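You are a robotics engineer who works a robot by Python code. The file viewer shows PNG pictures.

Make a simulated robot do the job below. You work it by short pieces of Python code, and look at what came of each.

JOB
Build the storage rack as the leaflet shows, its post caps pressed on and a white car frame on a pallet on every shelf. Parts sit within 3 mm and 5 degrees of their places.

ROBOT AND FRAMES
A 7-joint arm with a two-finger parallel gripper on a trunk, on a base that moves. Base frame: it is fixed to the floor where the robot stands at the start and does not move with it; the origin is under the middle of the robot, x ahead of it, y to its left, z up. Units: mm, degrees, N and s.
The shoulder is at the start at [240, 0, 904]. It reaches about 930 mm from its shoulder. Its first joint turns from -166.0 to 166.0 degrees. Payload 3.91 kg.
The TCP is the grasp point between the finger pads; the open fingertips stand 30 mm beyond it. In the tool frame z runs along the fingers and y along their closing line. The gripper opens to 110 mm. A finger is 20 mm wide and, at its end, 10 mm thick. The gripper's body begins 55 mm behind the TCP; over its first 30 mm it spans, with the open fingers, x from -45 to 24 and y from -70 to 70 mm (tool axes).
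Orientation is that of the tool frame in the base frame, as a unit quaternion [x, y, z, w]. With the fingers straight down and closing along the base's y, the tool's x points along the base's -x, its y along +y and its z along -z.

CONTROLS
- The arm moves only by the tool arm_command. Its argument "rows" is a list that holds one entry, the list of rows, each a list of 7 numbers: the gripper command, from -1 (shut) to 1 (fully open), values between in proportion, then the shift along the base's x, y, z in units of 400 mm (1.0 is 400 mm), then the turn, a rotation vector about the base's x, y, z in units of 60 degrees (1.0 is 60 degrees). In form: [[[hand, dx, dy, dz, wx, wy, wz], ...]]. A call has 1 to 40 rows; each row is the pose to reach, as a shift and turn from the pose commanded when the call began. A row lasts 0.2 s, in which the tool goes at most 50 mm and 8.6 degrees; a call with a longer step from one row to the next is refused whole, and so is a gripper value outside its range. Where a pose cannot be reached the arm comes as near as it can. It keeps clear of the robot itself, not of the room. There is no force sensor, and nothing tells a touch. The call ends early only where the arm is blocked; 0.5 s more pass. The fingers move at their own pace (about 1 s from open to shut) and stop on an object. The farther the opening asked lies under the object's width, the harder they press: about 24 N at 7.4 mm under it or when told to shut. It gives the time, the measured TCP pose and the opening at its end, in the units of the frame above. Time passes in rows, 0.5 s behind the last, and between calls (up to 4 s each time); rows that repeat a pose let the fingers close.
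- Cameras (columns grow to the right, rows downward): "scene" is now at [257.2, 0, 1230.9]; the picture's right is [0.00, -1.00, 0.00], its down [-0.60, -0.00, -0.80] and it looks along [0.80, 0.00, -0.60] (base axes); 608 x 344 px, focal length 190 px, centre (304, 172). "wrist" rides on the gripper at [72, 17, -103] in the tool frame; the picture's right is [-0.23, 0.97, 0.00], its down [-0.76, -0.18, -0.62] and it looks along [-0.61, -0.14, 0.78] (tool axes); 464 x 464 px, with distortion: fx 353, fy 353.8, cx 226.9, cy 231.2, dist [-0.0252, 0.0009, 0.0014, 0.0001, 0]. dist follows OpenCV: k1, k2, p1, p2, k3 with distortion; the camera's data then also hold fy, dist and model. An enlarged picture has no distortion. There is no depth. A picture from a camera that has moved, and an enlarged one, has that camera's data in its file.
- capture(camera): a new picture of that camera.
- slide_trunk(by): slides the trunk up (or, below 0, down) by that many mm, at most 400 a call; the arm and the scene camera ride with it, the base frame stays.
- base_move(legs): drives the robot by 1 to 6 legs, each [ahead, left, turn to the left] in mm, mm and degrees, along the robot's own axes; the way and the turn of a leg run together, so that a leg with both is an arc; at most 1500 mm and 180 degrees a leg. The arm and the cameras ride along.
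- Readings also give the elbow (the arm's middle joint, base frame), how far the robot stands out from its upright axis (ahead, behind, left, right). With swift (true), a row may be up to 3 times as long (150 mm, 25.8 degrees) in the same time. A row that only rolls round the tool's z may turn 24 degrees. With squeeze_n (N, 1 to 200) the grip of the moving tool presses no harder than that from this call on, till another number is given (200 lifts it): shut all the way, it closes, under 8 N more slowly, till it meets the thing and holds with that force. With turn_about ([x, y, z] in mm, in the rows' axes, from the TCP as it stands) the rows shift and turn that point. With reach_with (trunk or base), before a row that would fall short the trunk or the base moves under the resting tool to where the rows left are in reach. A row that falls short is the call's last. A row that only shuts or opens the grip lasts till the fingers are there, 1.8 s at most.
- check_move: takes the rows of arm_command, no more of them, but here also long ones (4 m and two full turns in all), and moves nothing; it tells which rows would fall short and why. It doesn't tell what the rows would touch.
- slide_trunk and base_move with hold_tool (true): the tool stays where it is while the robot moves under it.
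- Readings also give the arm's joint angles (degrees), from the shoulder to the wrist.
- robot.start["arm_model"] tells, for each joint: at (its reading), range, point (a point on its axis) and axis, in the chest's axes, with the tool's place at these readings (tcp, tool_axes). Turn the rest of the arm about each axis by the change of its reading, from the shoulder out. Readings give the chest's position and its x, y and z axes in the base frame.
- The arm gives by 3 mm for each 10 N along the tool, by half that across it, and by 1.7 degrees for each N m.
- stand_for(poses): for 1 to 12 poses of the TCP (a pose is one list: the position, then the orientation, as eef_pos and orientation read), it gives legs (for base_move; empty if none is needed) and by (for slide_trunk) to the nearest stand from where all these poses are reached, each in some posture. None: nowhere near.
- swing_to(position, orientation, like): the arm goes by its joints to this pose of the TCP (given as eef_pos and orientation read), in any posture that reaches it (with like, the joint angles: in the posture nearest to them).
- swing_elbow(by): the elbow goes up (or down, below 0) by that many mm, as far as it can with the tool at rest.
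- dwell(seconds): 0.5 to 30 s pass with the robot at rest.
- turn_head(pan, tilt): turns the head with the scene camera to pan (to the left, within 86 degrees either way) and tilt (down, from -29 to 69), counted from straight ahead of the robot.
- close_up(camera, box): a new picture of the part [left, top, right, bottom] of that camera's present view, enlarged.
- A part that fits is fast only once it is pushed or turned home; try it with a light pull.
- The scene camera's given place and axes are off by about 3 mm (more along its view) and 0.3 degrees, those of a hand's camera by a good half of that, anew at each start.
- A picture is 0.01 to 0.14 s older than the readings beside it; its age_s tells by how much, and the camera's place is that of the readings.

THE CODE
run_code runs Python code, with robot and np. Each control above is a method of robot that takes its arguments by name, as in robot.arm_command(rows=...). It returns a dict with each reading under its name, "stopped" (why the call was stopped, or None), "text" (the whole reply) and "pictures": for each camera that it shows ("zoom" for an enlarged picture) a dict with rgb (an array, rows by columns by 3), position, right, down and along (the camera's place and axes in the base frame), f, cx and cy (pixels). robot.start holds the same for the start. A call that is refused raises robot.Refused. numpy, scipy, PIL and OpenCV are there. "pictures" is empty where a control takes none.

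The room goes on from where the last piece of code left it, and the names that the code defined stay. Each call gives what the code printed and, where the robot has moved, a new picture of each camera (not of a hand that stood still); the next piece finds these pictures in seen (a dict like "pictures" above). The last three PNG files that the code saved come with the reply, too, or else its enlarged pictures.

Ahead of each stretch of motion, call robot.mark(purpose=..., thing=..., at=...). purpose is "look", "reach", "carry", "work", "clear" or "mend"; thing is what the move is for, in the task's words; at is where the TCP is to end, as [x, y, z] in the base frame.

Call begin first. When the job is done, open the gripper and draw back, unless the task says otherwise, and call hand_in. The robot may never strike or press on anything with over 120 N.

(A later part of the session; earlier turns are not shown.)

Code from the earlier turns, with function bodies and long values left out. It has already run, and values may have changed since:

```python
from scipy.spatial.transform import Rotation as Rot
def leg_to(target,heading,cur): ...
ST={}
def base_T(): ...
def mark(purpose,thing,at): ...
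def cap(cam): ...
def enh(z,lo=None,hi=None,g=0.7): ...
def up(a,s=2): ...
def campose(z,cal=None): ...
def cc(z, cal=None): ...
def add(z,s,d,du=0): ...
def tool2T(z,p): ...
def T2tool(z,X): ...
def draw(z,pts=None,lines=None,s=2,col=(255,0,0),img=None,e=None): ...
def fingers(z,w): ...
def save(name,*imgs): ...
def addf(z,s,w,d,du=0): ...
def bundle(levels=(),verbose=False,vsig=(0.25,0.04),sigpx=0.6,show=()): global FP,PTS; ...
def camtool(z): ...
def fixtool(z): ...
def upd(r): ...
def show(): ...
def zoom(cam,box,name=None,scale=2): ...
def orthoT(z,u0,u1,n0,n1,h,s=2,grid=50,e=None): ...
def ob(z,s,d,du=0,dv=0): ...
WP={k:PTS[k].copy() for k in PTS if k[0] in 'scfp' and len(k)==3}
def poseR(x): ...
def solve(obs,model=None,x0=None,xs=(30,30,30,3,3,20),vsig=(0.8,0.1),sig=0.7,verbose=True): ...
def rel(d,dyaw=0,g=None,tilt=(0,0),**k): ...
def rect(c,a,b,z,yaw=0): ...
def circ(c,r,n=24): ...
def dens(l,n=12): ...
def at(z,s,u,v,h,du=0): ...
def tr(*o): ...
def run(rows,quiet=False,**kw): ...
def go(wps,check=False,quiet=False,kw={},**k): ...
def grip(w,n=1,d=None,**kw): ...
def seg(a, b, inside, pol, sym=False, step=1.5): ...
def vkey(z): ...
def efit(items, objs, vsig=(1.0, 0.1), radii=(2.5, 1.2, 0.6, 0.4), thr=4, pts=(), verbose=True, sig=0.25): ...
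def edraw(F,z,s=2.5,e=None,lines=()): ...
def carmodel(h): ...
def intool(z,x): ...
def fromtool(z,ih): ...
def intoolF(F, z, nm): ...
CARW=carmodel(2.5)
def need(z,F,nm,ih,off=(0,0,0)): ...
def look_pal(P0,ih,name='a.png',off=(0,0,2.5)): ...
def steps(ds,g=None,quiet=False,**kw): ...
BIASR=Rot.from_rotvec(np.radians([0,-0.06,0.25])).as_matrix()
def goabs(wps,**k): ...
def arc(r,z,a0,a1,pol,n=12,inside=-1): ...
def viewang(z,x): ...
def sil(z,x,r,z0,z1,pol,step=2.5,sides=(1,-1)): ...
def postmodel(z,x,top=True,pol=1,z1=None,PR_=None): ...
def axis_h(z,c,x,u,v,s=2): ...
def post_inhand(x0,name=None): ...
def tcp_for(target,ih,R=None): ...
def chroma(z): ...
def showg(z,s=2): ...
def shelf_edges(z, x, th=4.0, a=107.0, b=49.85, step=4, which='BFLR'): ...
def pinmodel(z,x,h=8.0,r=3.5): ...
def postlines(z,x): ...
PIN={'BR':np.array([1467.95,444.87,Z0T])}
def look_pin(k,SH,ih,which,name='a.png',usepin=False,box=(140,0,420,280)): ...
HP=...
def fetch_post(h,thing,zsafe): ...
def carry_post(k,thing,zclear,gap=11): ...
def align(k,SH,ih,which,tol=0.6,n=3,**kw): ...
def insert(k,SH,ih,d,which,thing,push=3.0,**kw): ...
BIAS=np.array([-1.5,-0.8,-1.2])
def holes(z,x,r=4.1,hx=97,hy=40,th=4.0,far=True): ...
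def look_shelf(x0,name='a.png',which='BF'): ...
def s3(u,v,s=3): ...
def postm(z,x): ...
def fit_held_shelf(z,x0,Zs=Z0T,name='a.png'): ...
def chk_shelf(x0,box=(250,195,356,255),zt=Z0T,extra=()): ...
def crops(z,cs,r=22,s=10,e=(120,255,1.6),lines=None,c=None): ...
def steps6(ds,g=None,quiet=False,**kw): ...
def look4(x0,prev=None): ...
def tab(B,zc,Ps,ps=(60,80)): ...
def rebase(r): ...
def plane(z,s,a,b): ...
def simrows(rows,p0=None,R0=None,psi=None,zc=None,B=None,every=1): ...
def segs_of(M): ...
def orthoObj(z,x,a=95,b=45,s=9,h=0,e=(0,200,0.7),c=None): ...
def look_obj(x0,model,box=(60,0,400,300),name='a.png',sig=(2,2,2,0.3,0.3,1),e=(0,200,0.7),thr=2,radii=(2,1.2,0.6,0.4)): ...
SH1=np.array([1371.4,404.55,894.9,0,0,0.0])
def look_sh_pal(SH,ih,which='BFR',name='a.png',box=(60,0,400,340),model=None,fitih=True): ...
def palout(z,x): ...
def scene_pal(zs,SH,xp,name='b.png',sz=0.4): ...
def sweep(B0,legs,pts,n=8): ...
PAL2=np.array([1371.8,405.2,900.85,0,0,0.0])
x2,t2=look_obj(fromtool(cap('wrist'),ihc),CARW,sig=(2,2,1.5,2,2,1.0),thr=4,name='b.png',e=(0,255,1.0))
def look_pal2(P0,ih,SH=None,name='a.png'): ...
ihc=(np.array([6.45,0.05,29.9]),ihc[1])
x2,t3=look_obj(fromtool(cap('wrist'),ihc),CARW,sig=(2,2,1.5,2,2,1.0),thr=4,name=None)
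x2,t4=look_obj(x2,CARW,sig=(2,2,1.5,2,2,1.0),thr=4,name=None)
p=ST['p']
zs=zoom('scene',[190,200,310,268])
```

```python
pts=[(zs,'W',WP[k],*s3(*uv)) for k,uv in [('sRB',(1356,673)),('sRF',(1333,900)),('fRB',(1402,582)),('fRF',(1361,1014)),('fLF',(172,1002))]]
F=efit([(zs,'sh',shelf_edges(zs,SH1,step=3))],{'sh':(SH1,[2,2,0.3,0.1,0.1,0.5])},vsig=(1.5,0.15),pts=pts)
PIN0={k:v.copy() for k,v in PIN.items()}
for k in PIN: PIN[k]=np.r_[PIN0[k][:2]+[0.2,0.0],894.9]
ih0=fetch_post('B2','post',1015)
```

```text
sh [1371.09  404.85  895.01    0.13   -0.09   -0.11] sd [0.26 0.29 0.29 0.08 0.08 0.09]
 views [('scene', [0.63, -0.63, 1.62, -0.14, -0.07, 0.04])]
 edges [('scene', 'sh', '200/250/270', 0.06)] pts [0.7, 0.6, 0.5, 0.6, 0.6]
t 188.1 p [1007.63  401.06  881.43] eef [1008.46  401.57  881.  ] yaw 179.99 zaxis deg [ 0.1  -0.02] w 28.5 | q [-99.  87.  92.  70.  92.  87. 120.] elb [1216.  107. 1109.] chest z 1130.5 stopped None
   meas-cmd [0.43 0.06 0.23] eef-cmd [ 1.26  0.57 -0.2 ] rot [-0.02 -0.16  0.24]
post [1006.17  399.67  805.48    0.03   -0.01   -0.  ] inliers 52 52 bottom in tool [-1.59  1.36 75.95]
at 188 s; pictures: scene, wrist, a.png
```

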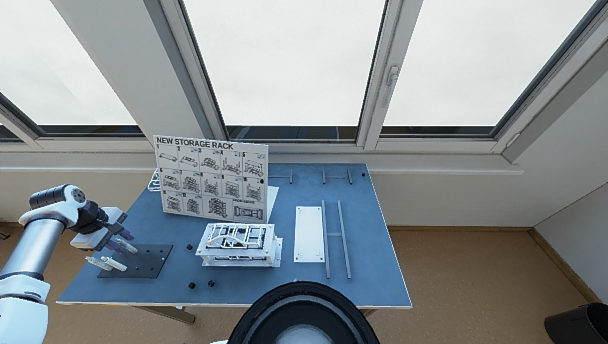

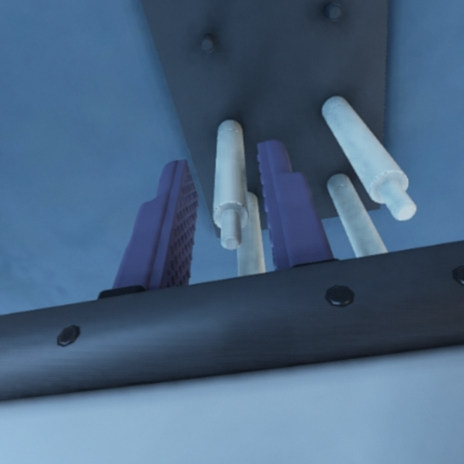

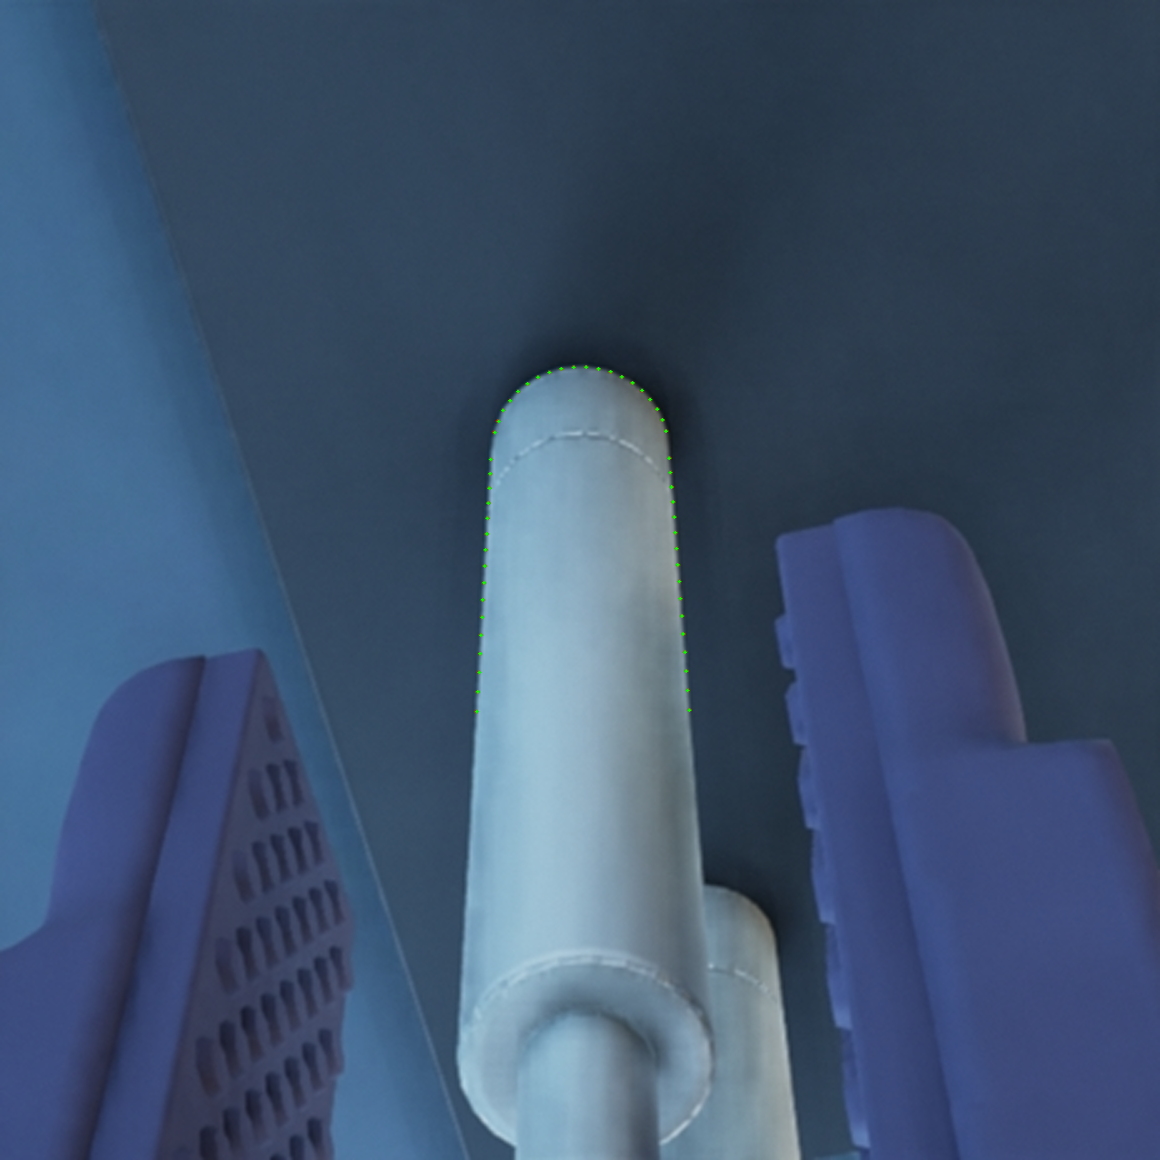

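```python
SH1=np.array([1371.2,404.75,894.95,0,0,-0.05])
def carry_post2(k,ih0,zclear,gap=11,thing='post'):
    d=ST['R']@(ih0[0]-[0,0.2,74.4]); c=ST['p']+ST['R']@ih0[0]
    if np.hypot(d[0]/2,d[1])>0.8: steps([tuple(d*0.85)],g=20,quiet=True)
    grip(0)
    ih=post_inhand([c[0],c[1],805.6,0,0,0],None)
    assert 10.5<ST['w']<13.5
    tg=tcp_for(PIN[k]+[0,0,10.3+gap],ih); mark('carry',thing,tg-[0,0,10.3+gap]); p=ST['cp']+BIAS
    wps=[((p[0],p[1],max(zclear-45,945)),BIASR@ST['cR'],0)]
    if k[1]=='R': wps.append(((1230,(p[1]+tg[1])/2,zclear),180,0))
    wps+=[((tg[0],tg[1],zclear),180,0),(tg,180,0)]
    goabs(wps,rad=[35,60,22] if k[1]=='R' else [35,15],check=True,vend=6)
    return ih
ih=carry_post2('BR',ih0,1045)
d,F=look_pin('BR',SH1,ih,'BFR',usepin=True)
```

```text
grip 0 -> 12.1 None [1004.88  400.31  879.36]
post [1005.69  400.29  805.38    0.09   -0.01    0.  ] inliers 45 52 bottom in tool [ 0.78  0.16 73.98]
t 193.6 p [1466.68  443.75  991.36] eef [1467.93  442.37  992.2 ] yaw -179.94 zaxis deg [0.12 0.18] w 12.1 | q [-88. 102.  83. 136.  76.  86.  43.] elb [1228.  170. 1213.] chest z 1131.8 stopped None
   meas-cmd [-2.24 -2.11 -0.01] eef-cmd [-0.99 -3.49  0.82] rot [ 0.18 -0.18  0.31]
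inliers ['80/83', '23/33'] pin [1468.65  443.99  894.9 ]
need [  0.64   0.95 -20.66]
at 194 s; pictures: scene, wrist, a.png
```

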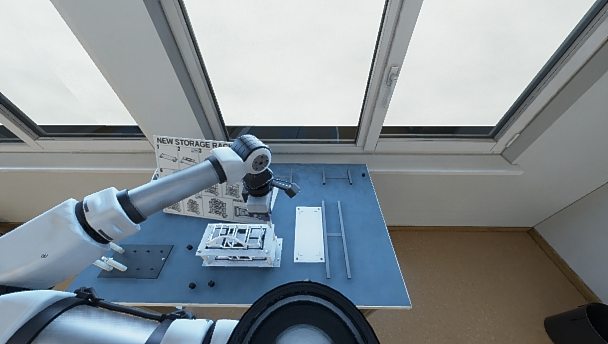

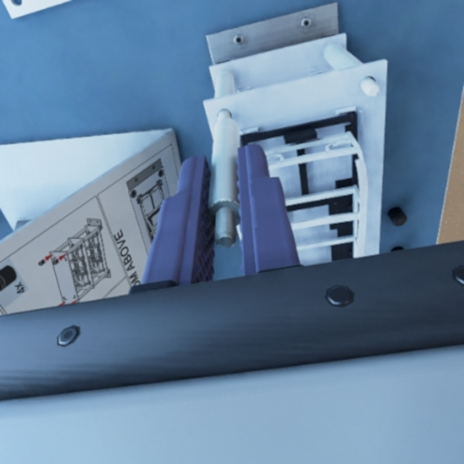

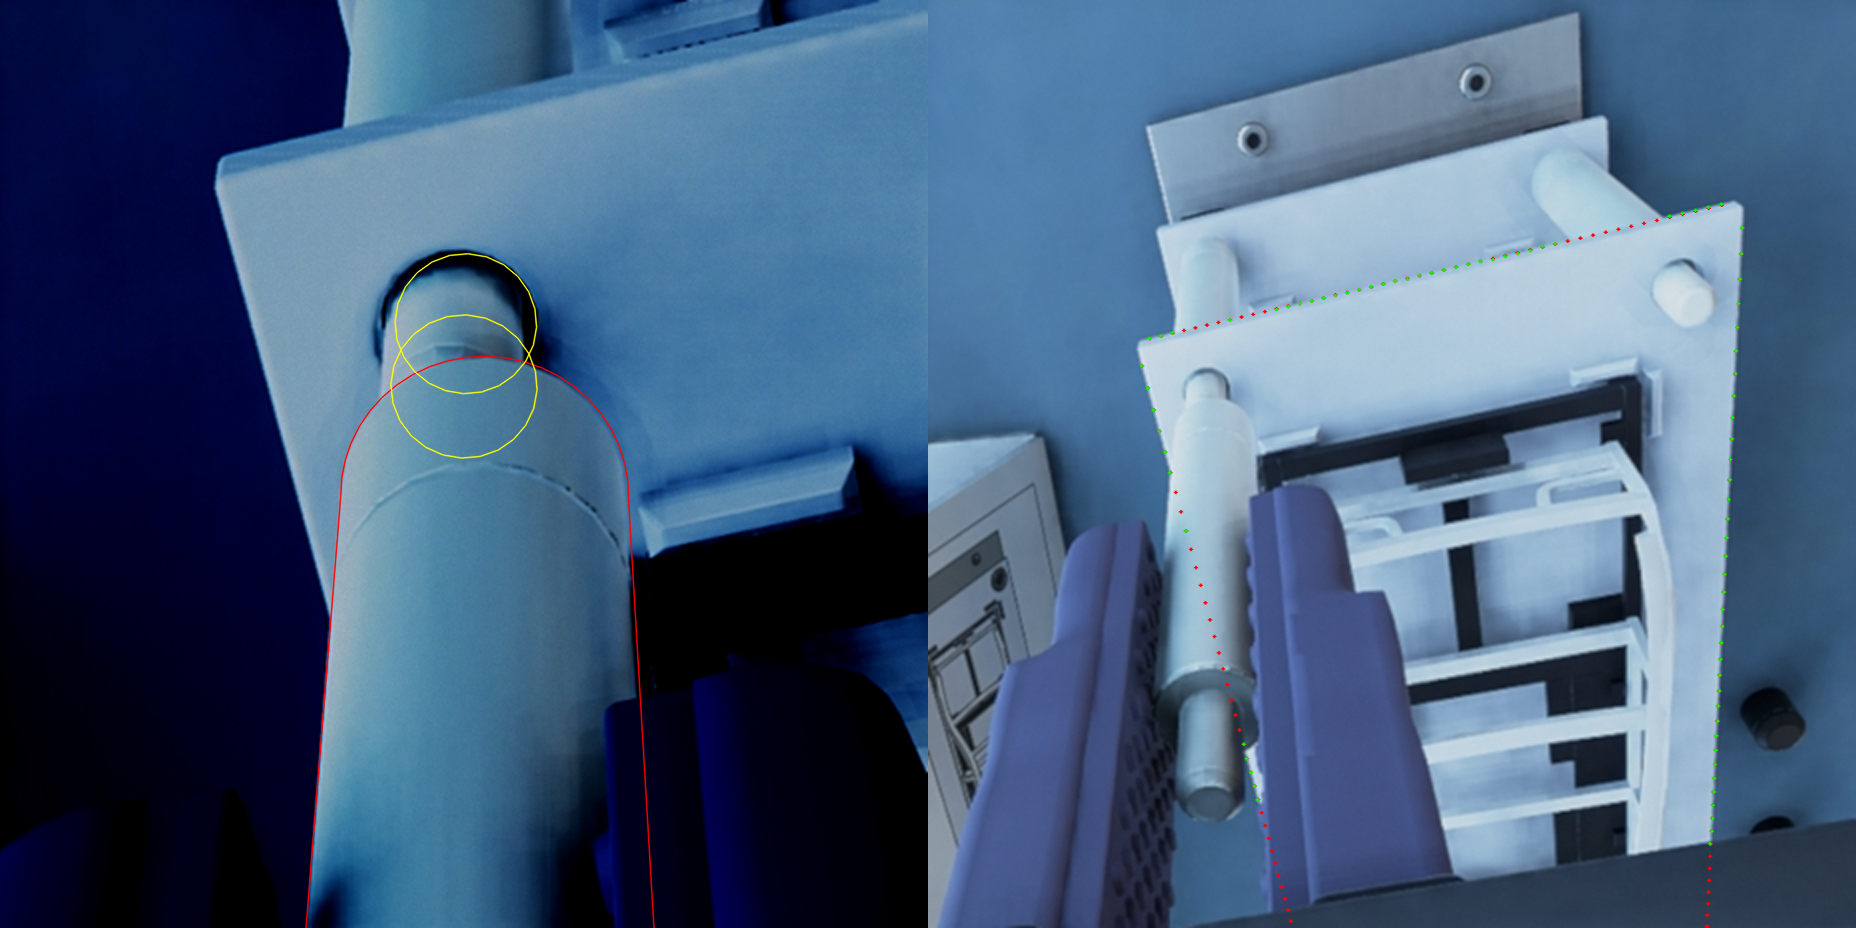

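```python
PIN['BR']=np.array([1468.05,444.7,894.95])
d=align('BR',SH1,ih,'BFR')
```

```text
inliers ['80/83'] pin [1468.05  444.7   894.95]
need [  0.03   1.67 -20.62]
inliers ['75/79'] pin [1468.05  444.7   894.95]
need [  0.34  -0.77 -13.3 ]
inliers ['77/81'] pin [1468.05  444.7   894.95]
need [  0.54  -0.64 -12.24]
inliers ['78/82'] pin [1468.05  444.7   894.95]
need [  0.45   0.31 -11.97]
at 196 s; pictures: scene, wrist, a.png
```

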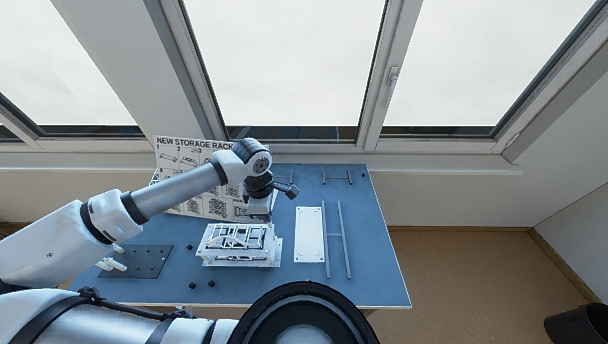

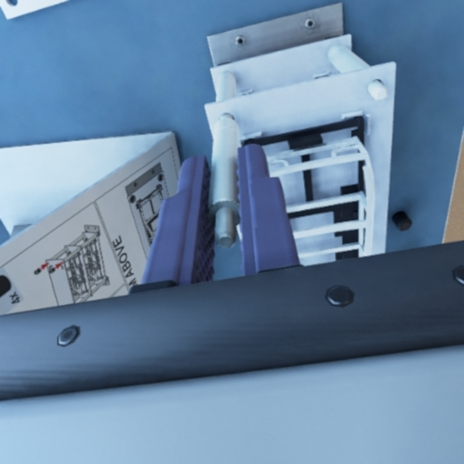

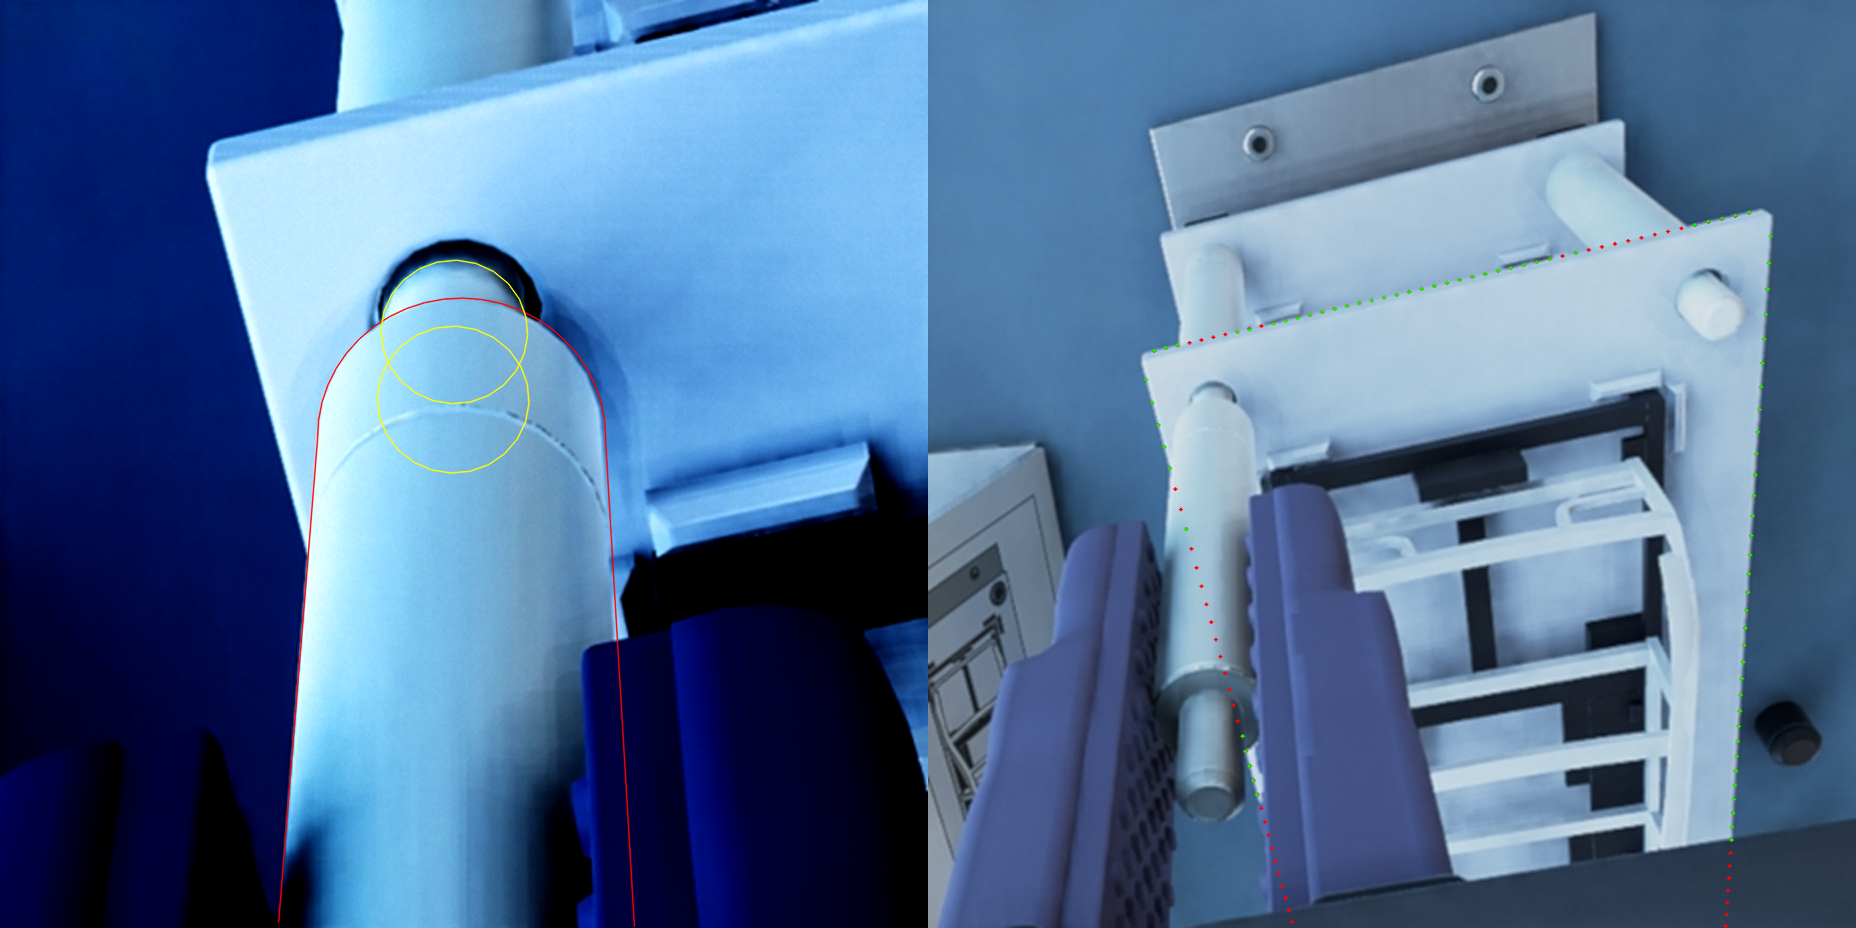

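```python
d2=insert('BR',SH1,ih,d*[0.6,0.6,1],'BFR','post',push=2.5); show()
```

```text
inliers ['74/78'] pin [1468.05  444.7   894.95]
need [ 0.23 -0.45 -0.37]
t 196.8 p [1467.17  446.99  970.73] eef [1467.74  445.68  971.  ] yaw 179.94 zaxis deg [0.03 0.04] w 12.1 | q [-88. 101.  86. 136.  80.  85.  42.] elb [1227.  178. 1204.] chest z 1131.9 stopped None
at 197 s; pictures: scene, wrist, a.png
```

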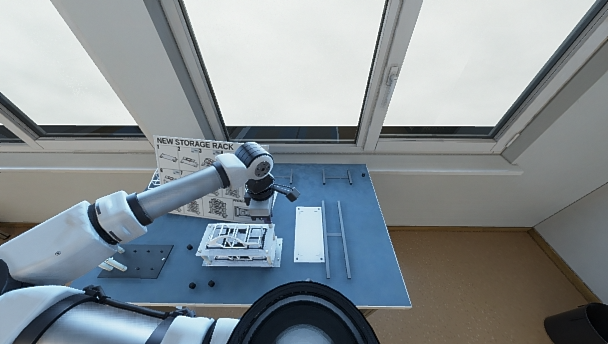

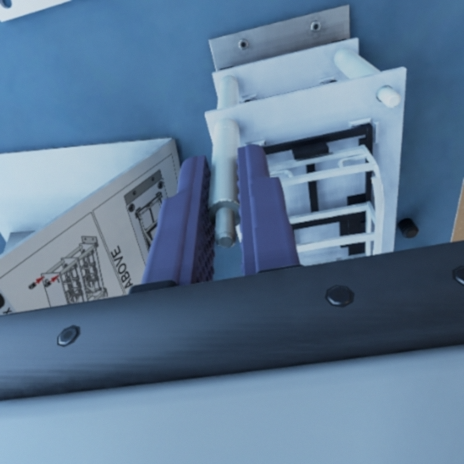

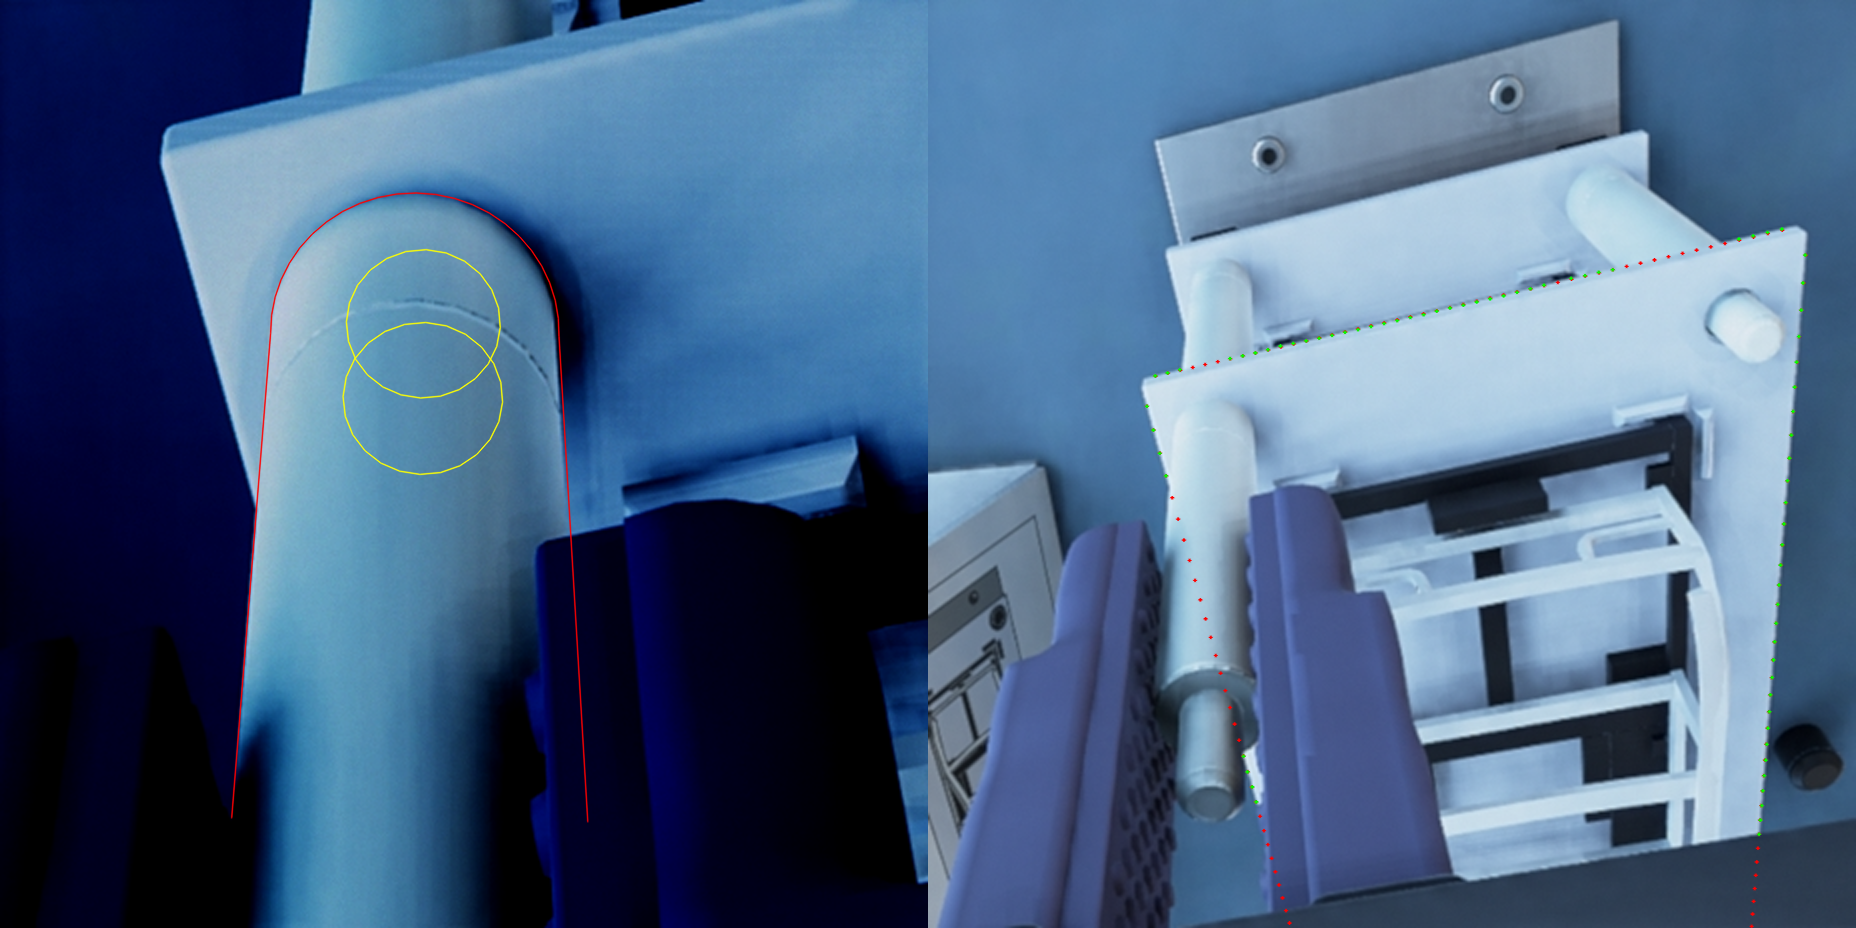

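```python
def fetch_post2(h,zsafe,thing='post'):
    u_,n_=HP[h]; mark('reach',thing,[u_,n_,880]); p=ST['cp']+BIAS; o=np.array([-1.2,-0.9,-1.0])
    wps=[((p[0],p[1],zsafe),180,34)]
    if p[0]>1350: wps.append(((1230,(p[1]+n_)/2,zsafe),180,34))
    wps+=[(o+(u_,n_,960),180,34),(o+(u_,n_,880),180,28)]
    goabs(wps,rad=[20,60,25] if p[0]>1350 else [20,25],check=True,vend=8)
    return post_inhand([u_,n_,805.6,0,0,0],None)
def release_post():
    mark('clear','post',ST['p']+[0,0,70]); grip(30)
release_post()
ih0=fetch_post2('F2',1040)
def chk_rack(SH,name='b.png',box=(190,185,310,253)):
    z=zoom('scene',box); return z
zs=zoom('scene',[185,190,315,270]); save('b.png',up(enh(zs),3))
def fit_rack(zs,SH,zref):
    # screws and flange corners found again by their places in the reference picture
    return efit([(zs,'sh',shelf_edges(zs,SH,step=3)),(zs,'W',FLE)],{'sh':(SH,[2,2,0.3,0.1,0.1,0.5])},vsig=(1.5,0.15))
def wseg(a,b,ins): return seg(WP[a],WP[b],ins,1,False,2)
FLE=seg(WP['fRF'],WP['fRB'],(-1,0,0),1,False,2)+seg(WP['fRB'],WP['fRB']-[18,0,0],(0,-1,0),1,False,1)+seg(WP['fRF']-[0,0,2.4],WP['fRF']-[18,0,2.4],(0,1,0),1,False,1)+seg(WP['fLF']-[0,0,2.4],WP['fLF']+[12,0,-2.4],(0,1,0),1,False,1)+seg(WP['fLF'],WP['fLF']+[0,18,0],(1,0,0),1,False,1)
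F=fit_rack(zs,SH1,None)
```

```text
grip 30 -> 29.9 None [1467.34  446.24  967.65]
t 201.9 p [1003.9   345.31  878.72] eef [1004.52  344.6   878.8 ] yaw 179.90 zaxis deg [ 0.32 -0.12] w 28.8 | q [-106.   86.   92.   75.   93.   87.  122.] elb [1226.   62. 1104.] chest z 1131.8 stopped None
   meas-cmd [-2.2   0.21 -1.48] eef-cmd [-1.58 -0.5  -1.4 ] rot [-0.12 -0.38  0.15]
post [1005.26  345.3   805.6     0.05   -0.      0.  ] inliers 52 52 bottom in tool [ 0.96 -0.14 73.12]
sh [1370.98  404.4   895.07    0.15   -0.11    0.11] sd [0.14 0.16 0.22 0.08 0.07 0.05]
 views [('scene', [-0.15, -0.34, 0.8, -0.12, -0.04, -0.08])]
 edges [('scene', 'sh', '188/245/270', 0.09), ('scene', 'W', '98/113/113', 0.08)] pts []
at 202 s; pictures: scene, wrist, b.png
```

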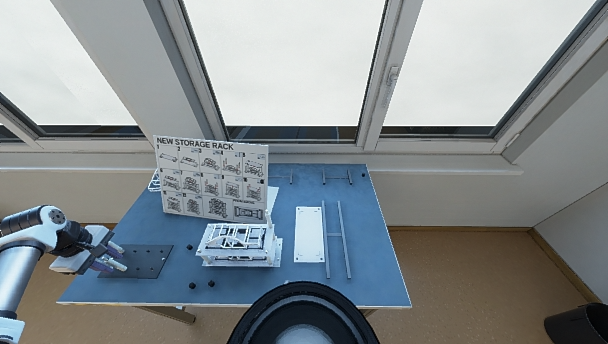

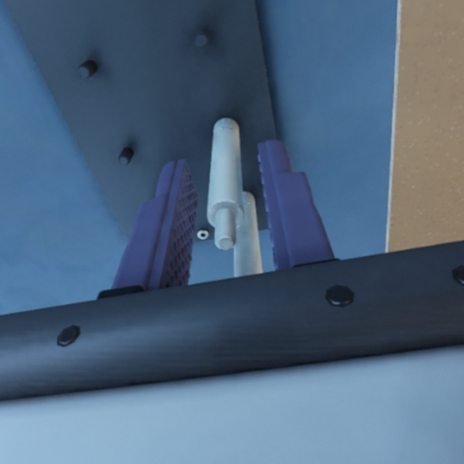

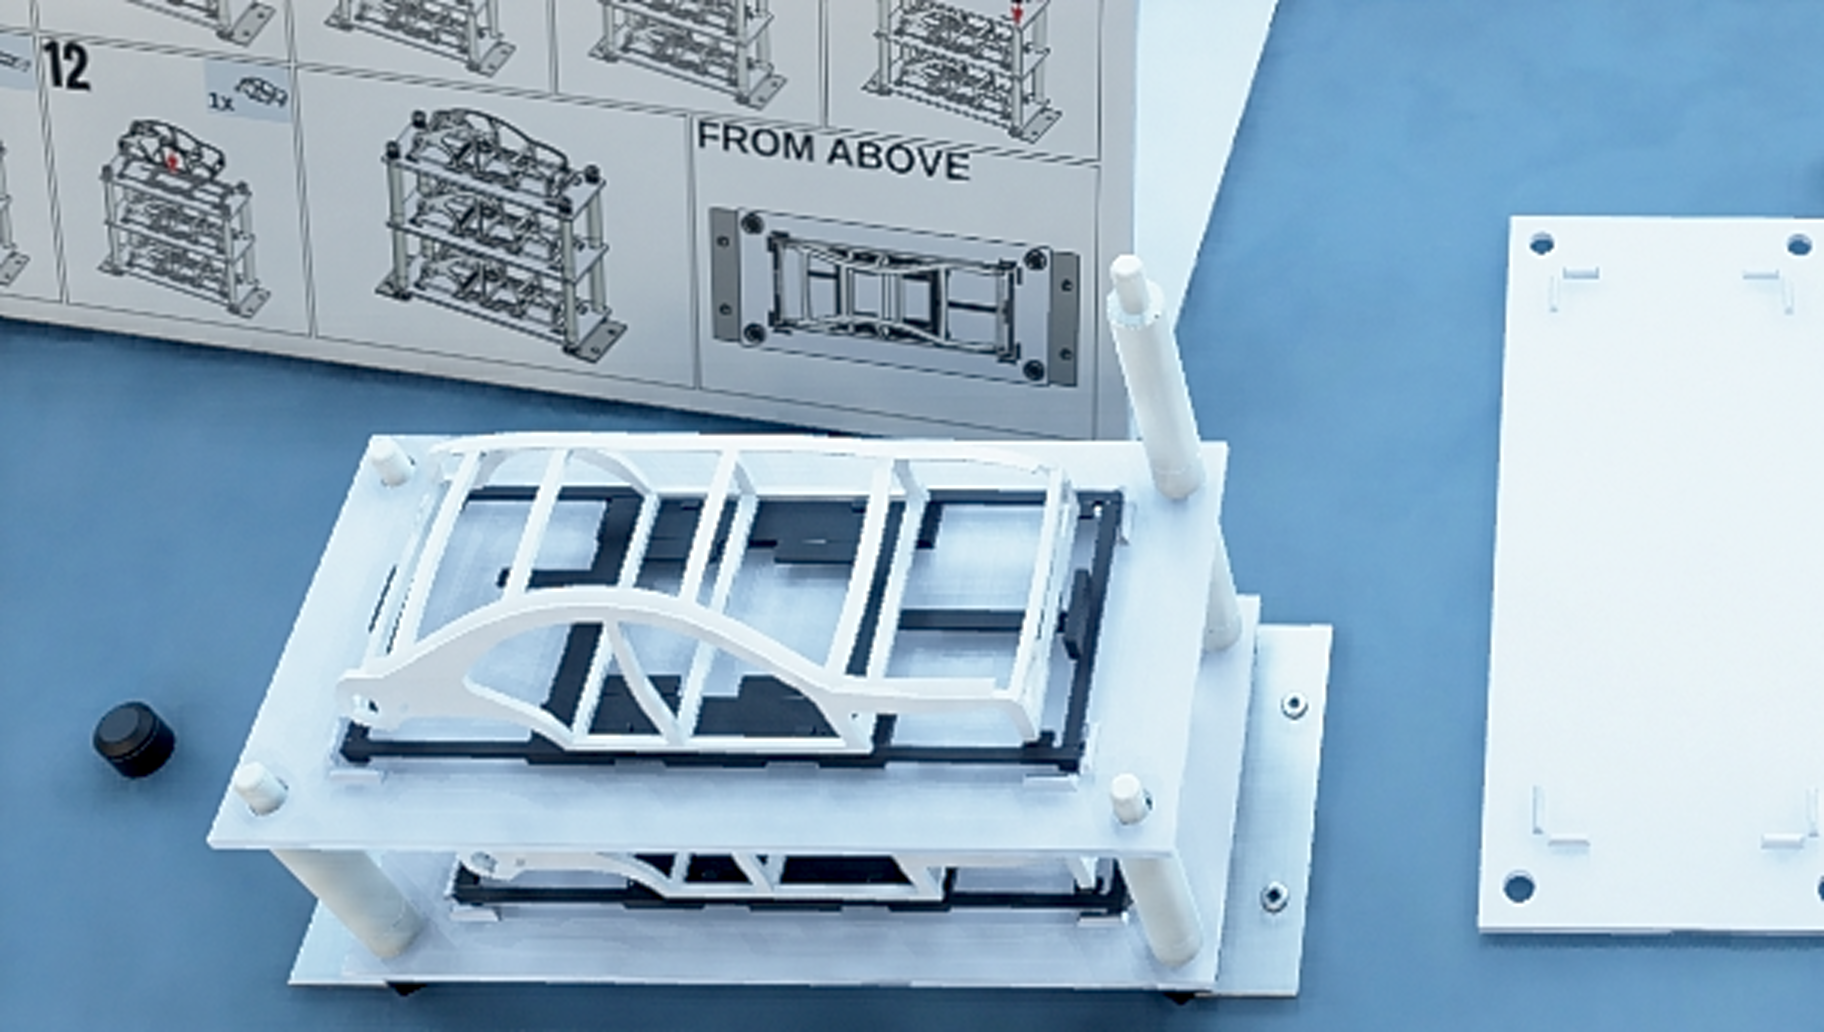

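```python
ih=carry_post2('FR',ih0,1045,gap=9)
PIN['FR']=np.array([1467.9,364.8,894.95])
d,F=look_pin('FR',SH1,ih,'BFR',box=(60,0,340,280)); print(ST['p']-ST['cp'])
```

```text
grip 0 -> 11.7 None [1003.81  345.36  879.49]
post [1006.03  345.63  805.59    0.24   -0.01   -0.  ] inliers 45 52 bottom in tool [ 2.07 -0.36 73.91]
check: would fall short: row 18, 19, 20 (row 18: joint 4 at its end (1 is at the shoulder); short by 14.0 mm and 0.0 degrees; the last pose is in reach with the trunk moved by -50.0 mm; with reach_with the robot looks for a place from which the rows are in reach)
Traceback (most recent call last):
  File "code136", line 1, in <module>
    ih=carry_post2('FR',ih0,1045,gap=9)
  File "code132", line 12, in carry_post2
    goabs(wps,rad=[35,60,22] if k[1]=='R' else [35,15],check=True,vend=6)
    ~~~~~^^^^^^^^^^^^^^^^^^^^^^^^^^^^^^^^^^^^^^^^^^^^^^^^^^^^^^^^^^^^^^^^
  File "code60", line 3, in goabs
    def goabs(wps,**k): return go(wps,p0=ST['cp']+BIAS,R0=BIASR@ST['cR'],**k)
                               ~~^^^^^^^^^^^^^^^^^^^^^^^^^^^^^^^^^^^^^^^^^^^^
  File "code41", line 14, in go
    if 'every row is in reach' not in c['text']: print('check:',c['text']); raise RuntimeError('not in reach')
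                                                                            ^^^^^^^^^^^^^^^^^^^^^^^^^^^^^^^^^^
RuntimeError: not in reach
at 203 s; pictures: scene, wrist, 543_zoom.png
```

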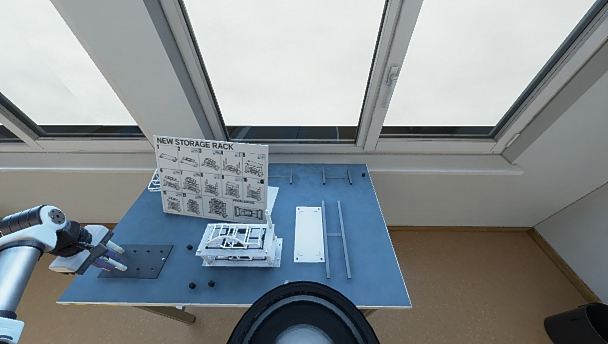

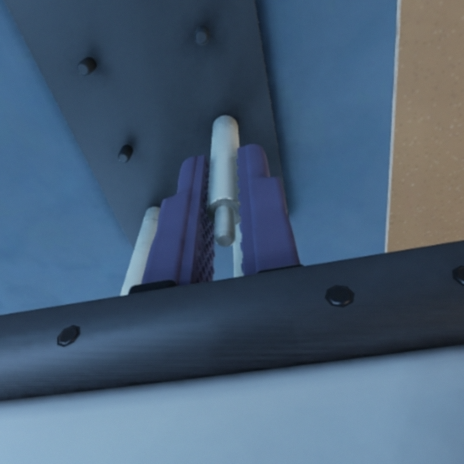

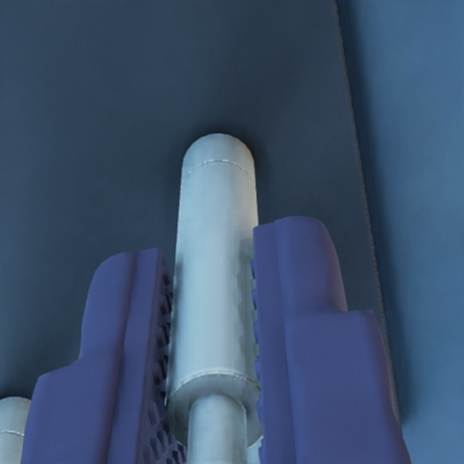

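```python
PIN['FR']=np.array([1467.9,364.8,894.95])
ih=post_inhand([1006,345.6,805.6,0,0,0],None)
tg=tcp_for(PIN['FR']+[0,0,10.3+9],ih); mark('carry','post',tg-[0,0,19.3]); p=ST['cp']+BIAS
goabs([((p[0],p[1],1000),BIASR@ST['cR'],0),((1220,360,1045),180,0),((tg[0]-27,tg[1]+17,1045),180,0)],rad=[35,60],check=True)
B0=base_T(); rebase(robot.base_move(legs=[leg_to((B0[0]+27,B0[1]-17),B0[2],B0)]))
go([((tg[0],tg[1],1020),180,0),(tg,180,0)],rad=15,check=True,vend=6)
d,F=look_pin('FR',SH1,ih,'BFR',box=(60,0,340,280))
```

```text
post [1006.03  345.63  805.6     0.24   -0.01   -0.  ] inliers 45 52 bottom in tool [ 2.07 -0.36 73.9 ]
t 206.3 p [1437.77  379.68 1045.37] eef [1437.67  379.34 1044.2 ] yaw 179.89 zaxis deg [ 0.04 -0.1 ] w 11.7 | q [-103.  105.   70.  141.   65.   90.   51.] elb [1236.   78. 1231.] chest z 1129.2 stopped None
   meas-cmd [-2.56 -2.55 -0.83] eef-cmd [-2.65 -2.89 -2.  ] rot [-0.1  -0.1   0.14]
t 207.5 p [1465.74  364.36 1043.98] eef [1465.57  363.59 1045.7 ] yaw -179.99 zaxis deg [ 0.12 -0.1 ] w 11.7 | q [-103.  105.   70.  141.   66.   90.   51.] elb [1264.   65. 1232.] chest z 1128.6 stopped None
base [1610.3 -120.5   91.1]
t 208.8 p [1465.75  364.23  988.26] eef [1464.97  364.16  988.1 ] yaw 179.91 zaxis deg [ 0.06 -0.06] w 11.7 | q [-102.  102.   80.  144.   75.   86.   49.] elb [1257.   71. 1207.] chest z 1128.6 stopped None
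   meas-cmd [-1.49 -0.62 -1.95] eef-cmd [-2.27 -0.7  -2.11] rot [-0.06 -0.13  0.16]
inliers ['56/64'] pin [1467.9   364.8   894.95]
need [ -0.19   1.1  -18.57]
at 209 s; pictures: scene, wrist, a.png
```

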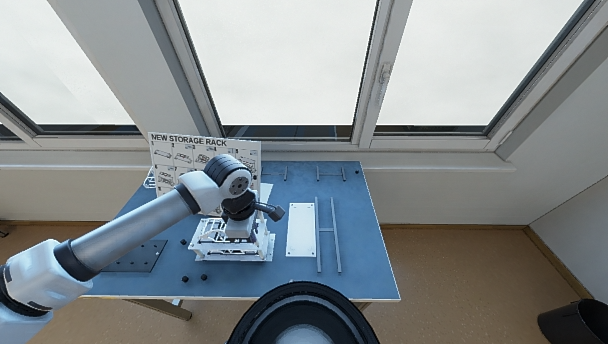

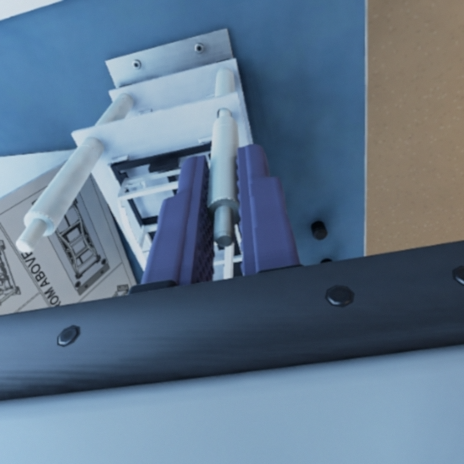

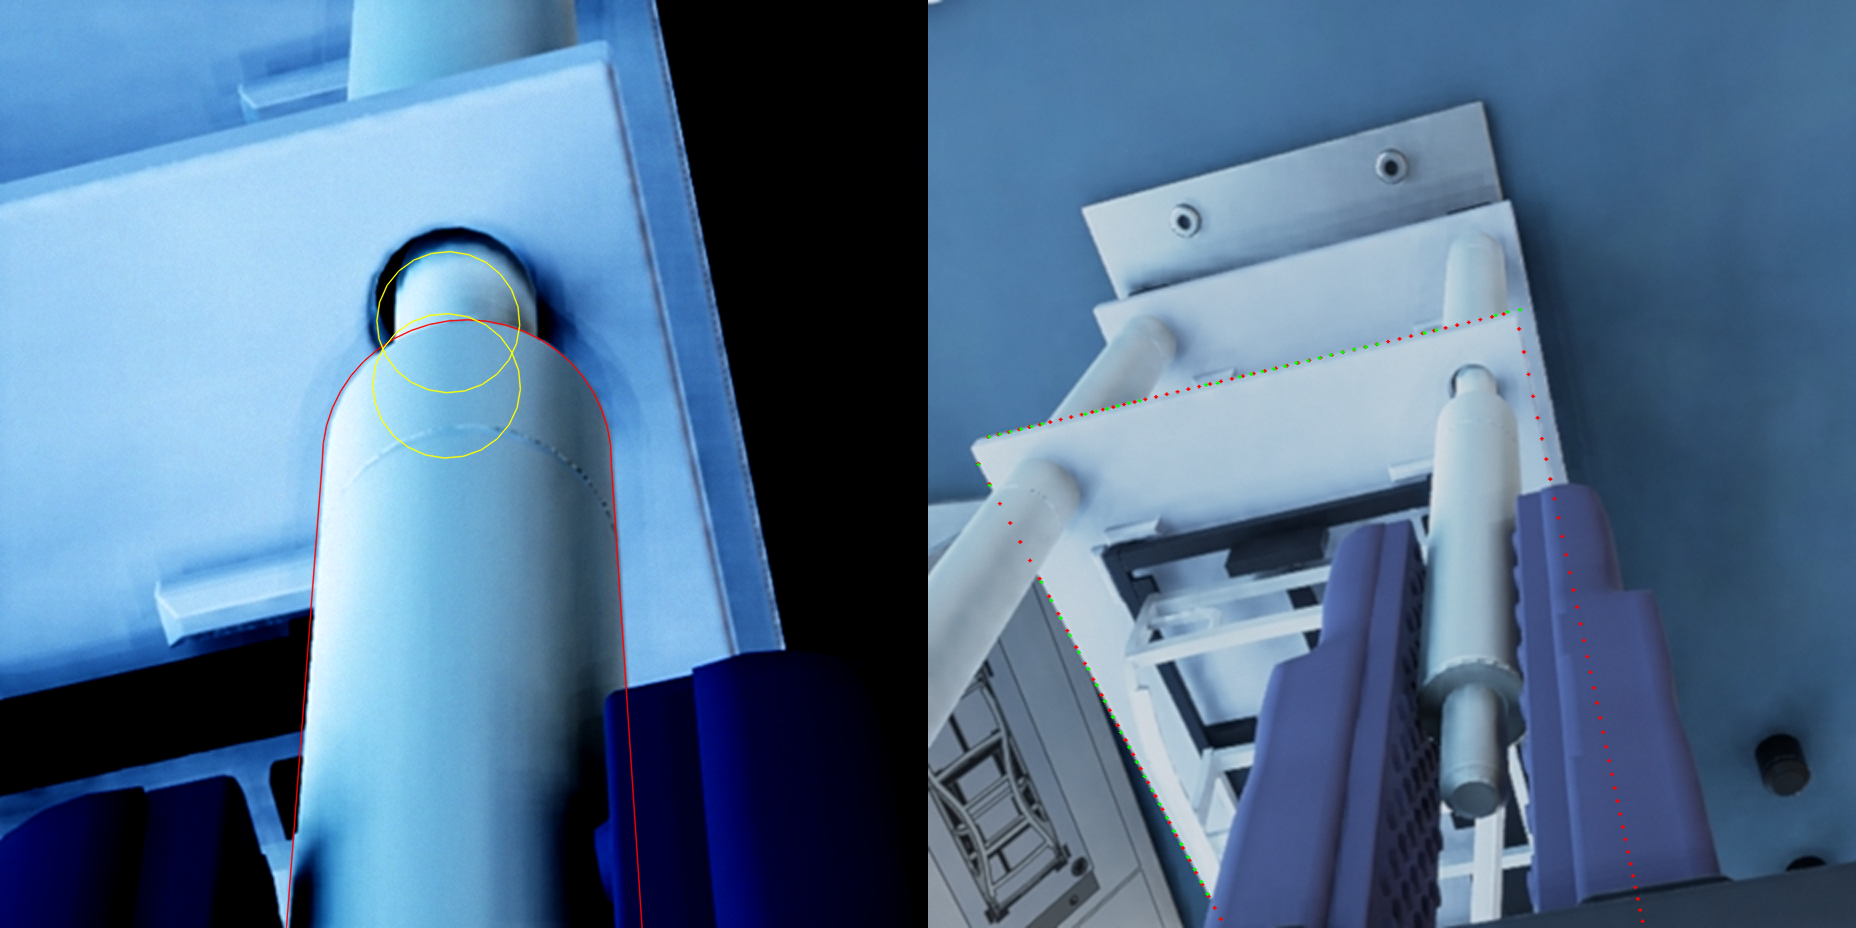

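```python
PIN['FR']=np.array([1468.1,363.9,894.95])
steps([(0,0.1,-3),(0,0.1,-5.3)],quiet=True)
d,F=look_pin('FR',SH1,ih,'BFR',box=(60,0,340,280))
```

```text
inliers ['61/69'] pin [1468.1   363.9   894.95]
need [ -0.02   0.03 -13.25]
at 210 s; pictures: scene, wrist, a.png
```

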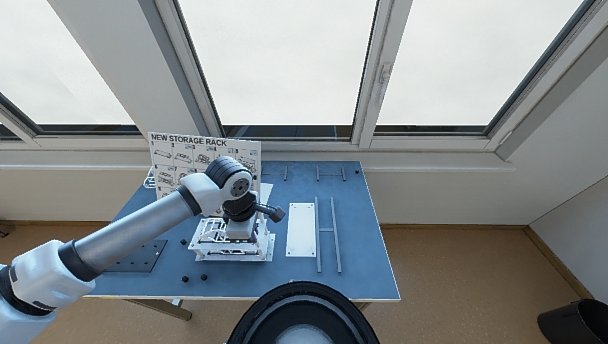

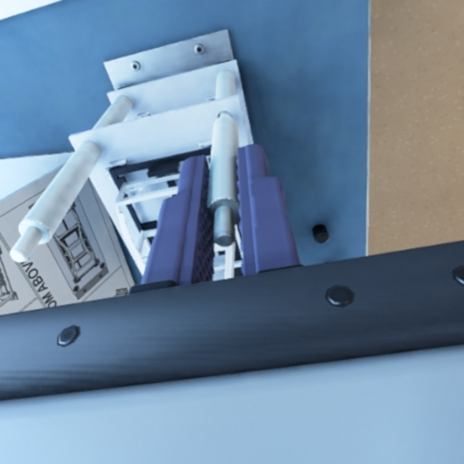

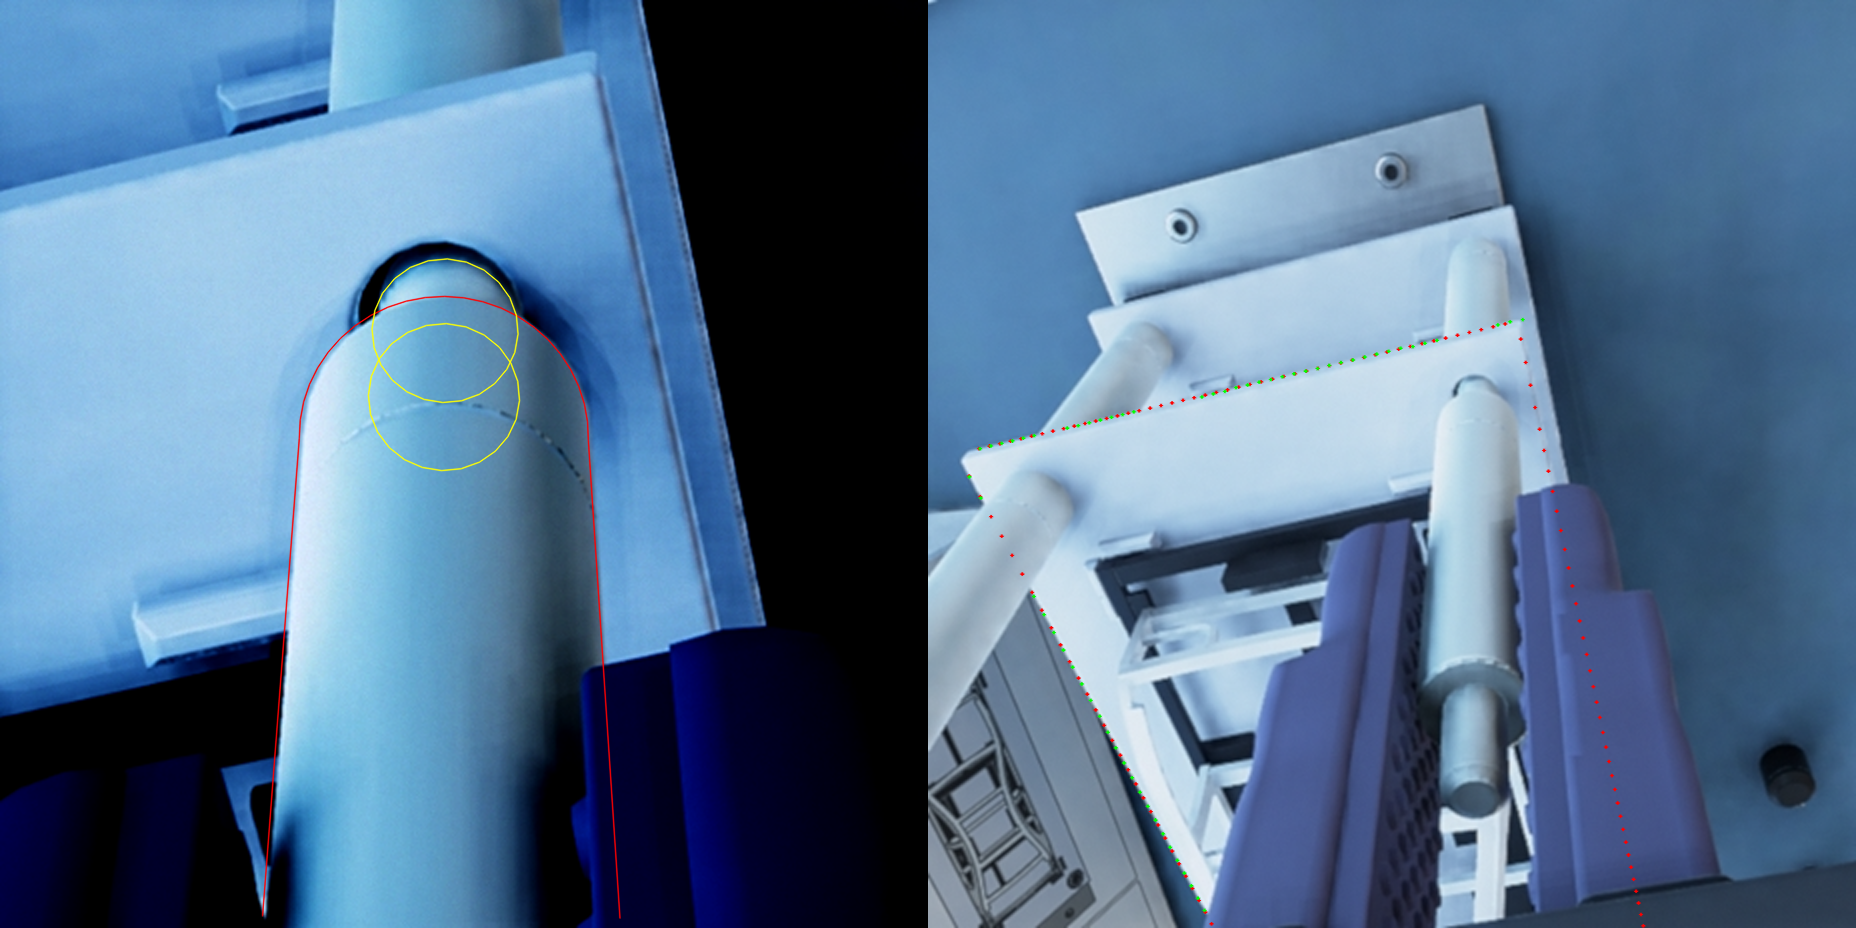

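```python
c=robot.check_move(rows=[[[-1,0,0,-16/400,0,0,0]]]); print(c['text'])
assert 'every row is in reach' in c['text']
d2=insert('FR',SH1,ih,d+[0,-0.1,0],'BFR','post',push=2.5,box=(60,0,340,280)); show()
```

```text
every row is in reach
inliers ['57/68'] pin [1468.1   363.9   894.95]
need [ 0.21  0.06 -0.41]
t 210.8 p [1464.7  364.   969.5] eef [1465.27  365.17  969.7 ] yaw 179.94 zaxis deg [-0.01  0.08] w 11.7 | q [-102.  101.   84.  144.   79.   85.   49.] elb [1255.   69. 1200.] chest z 1128.7 stopped None
at 211 s; pictures: scene, wrist, a.png
```

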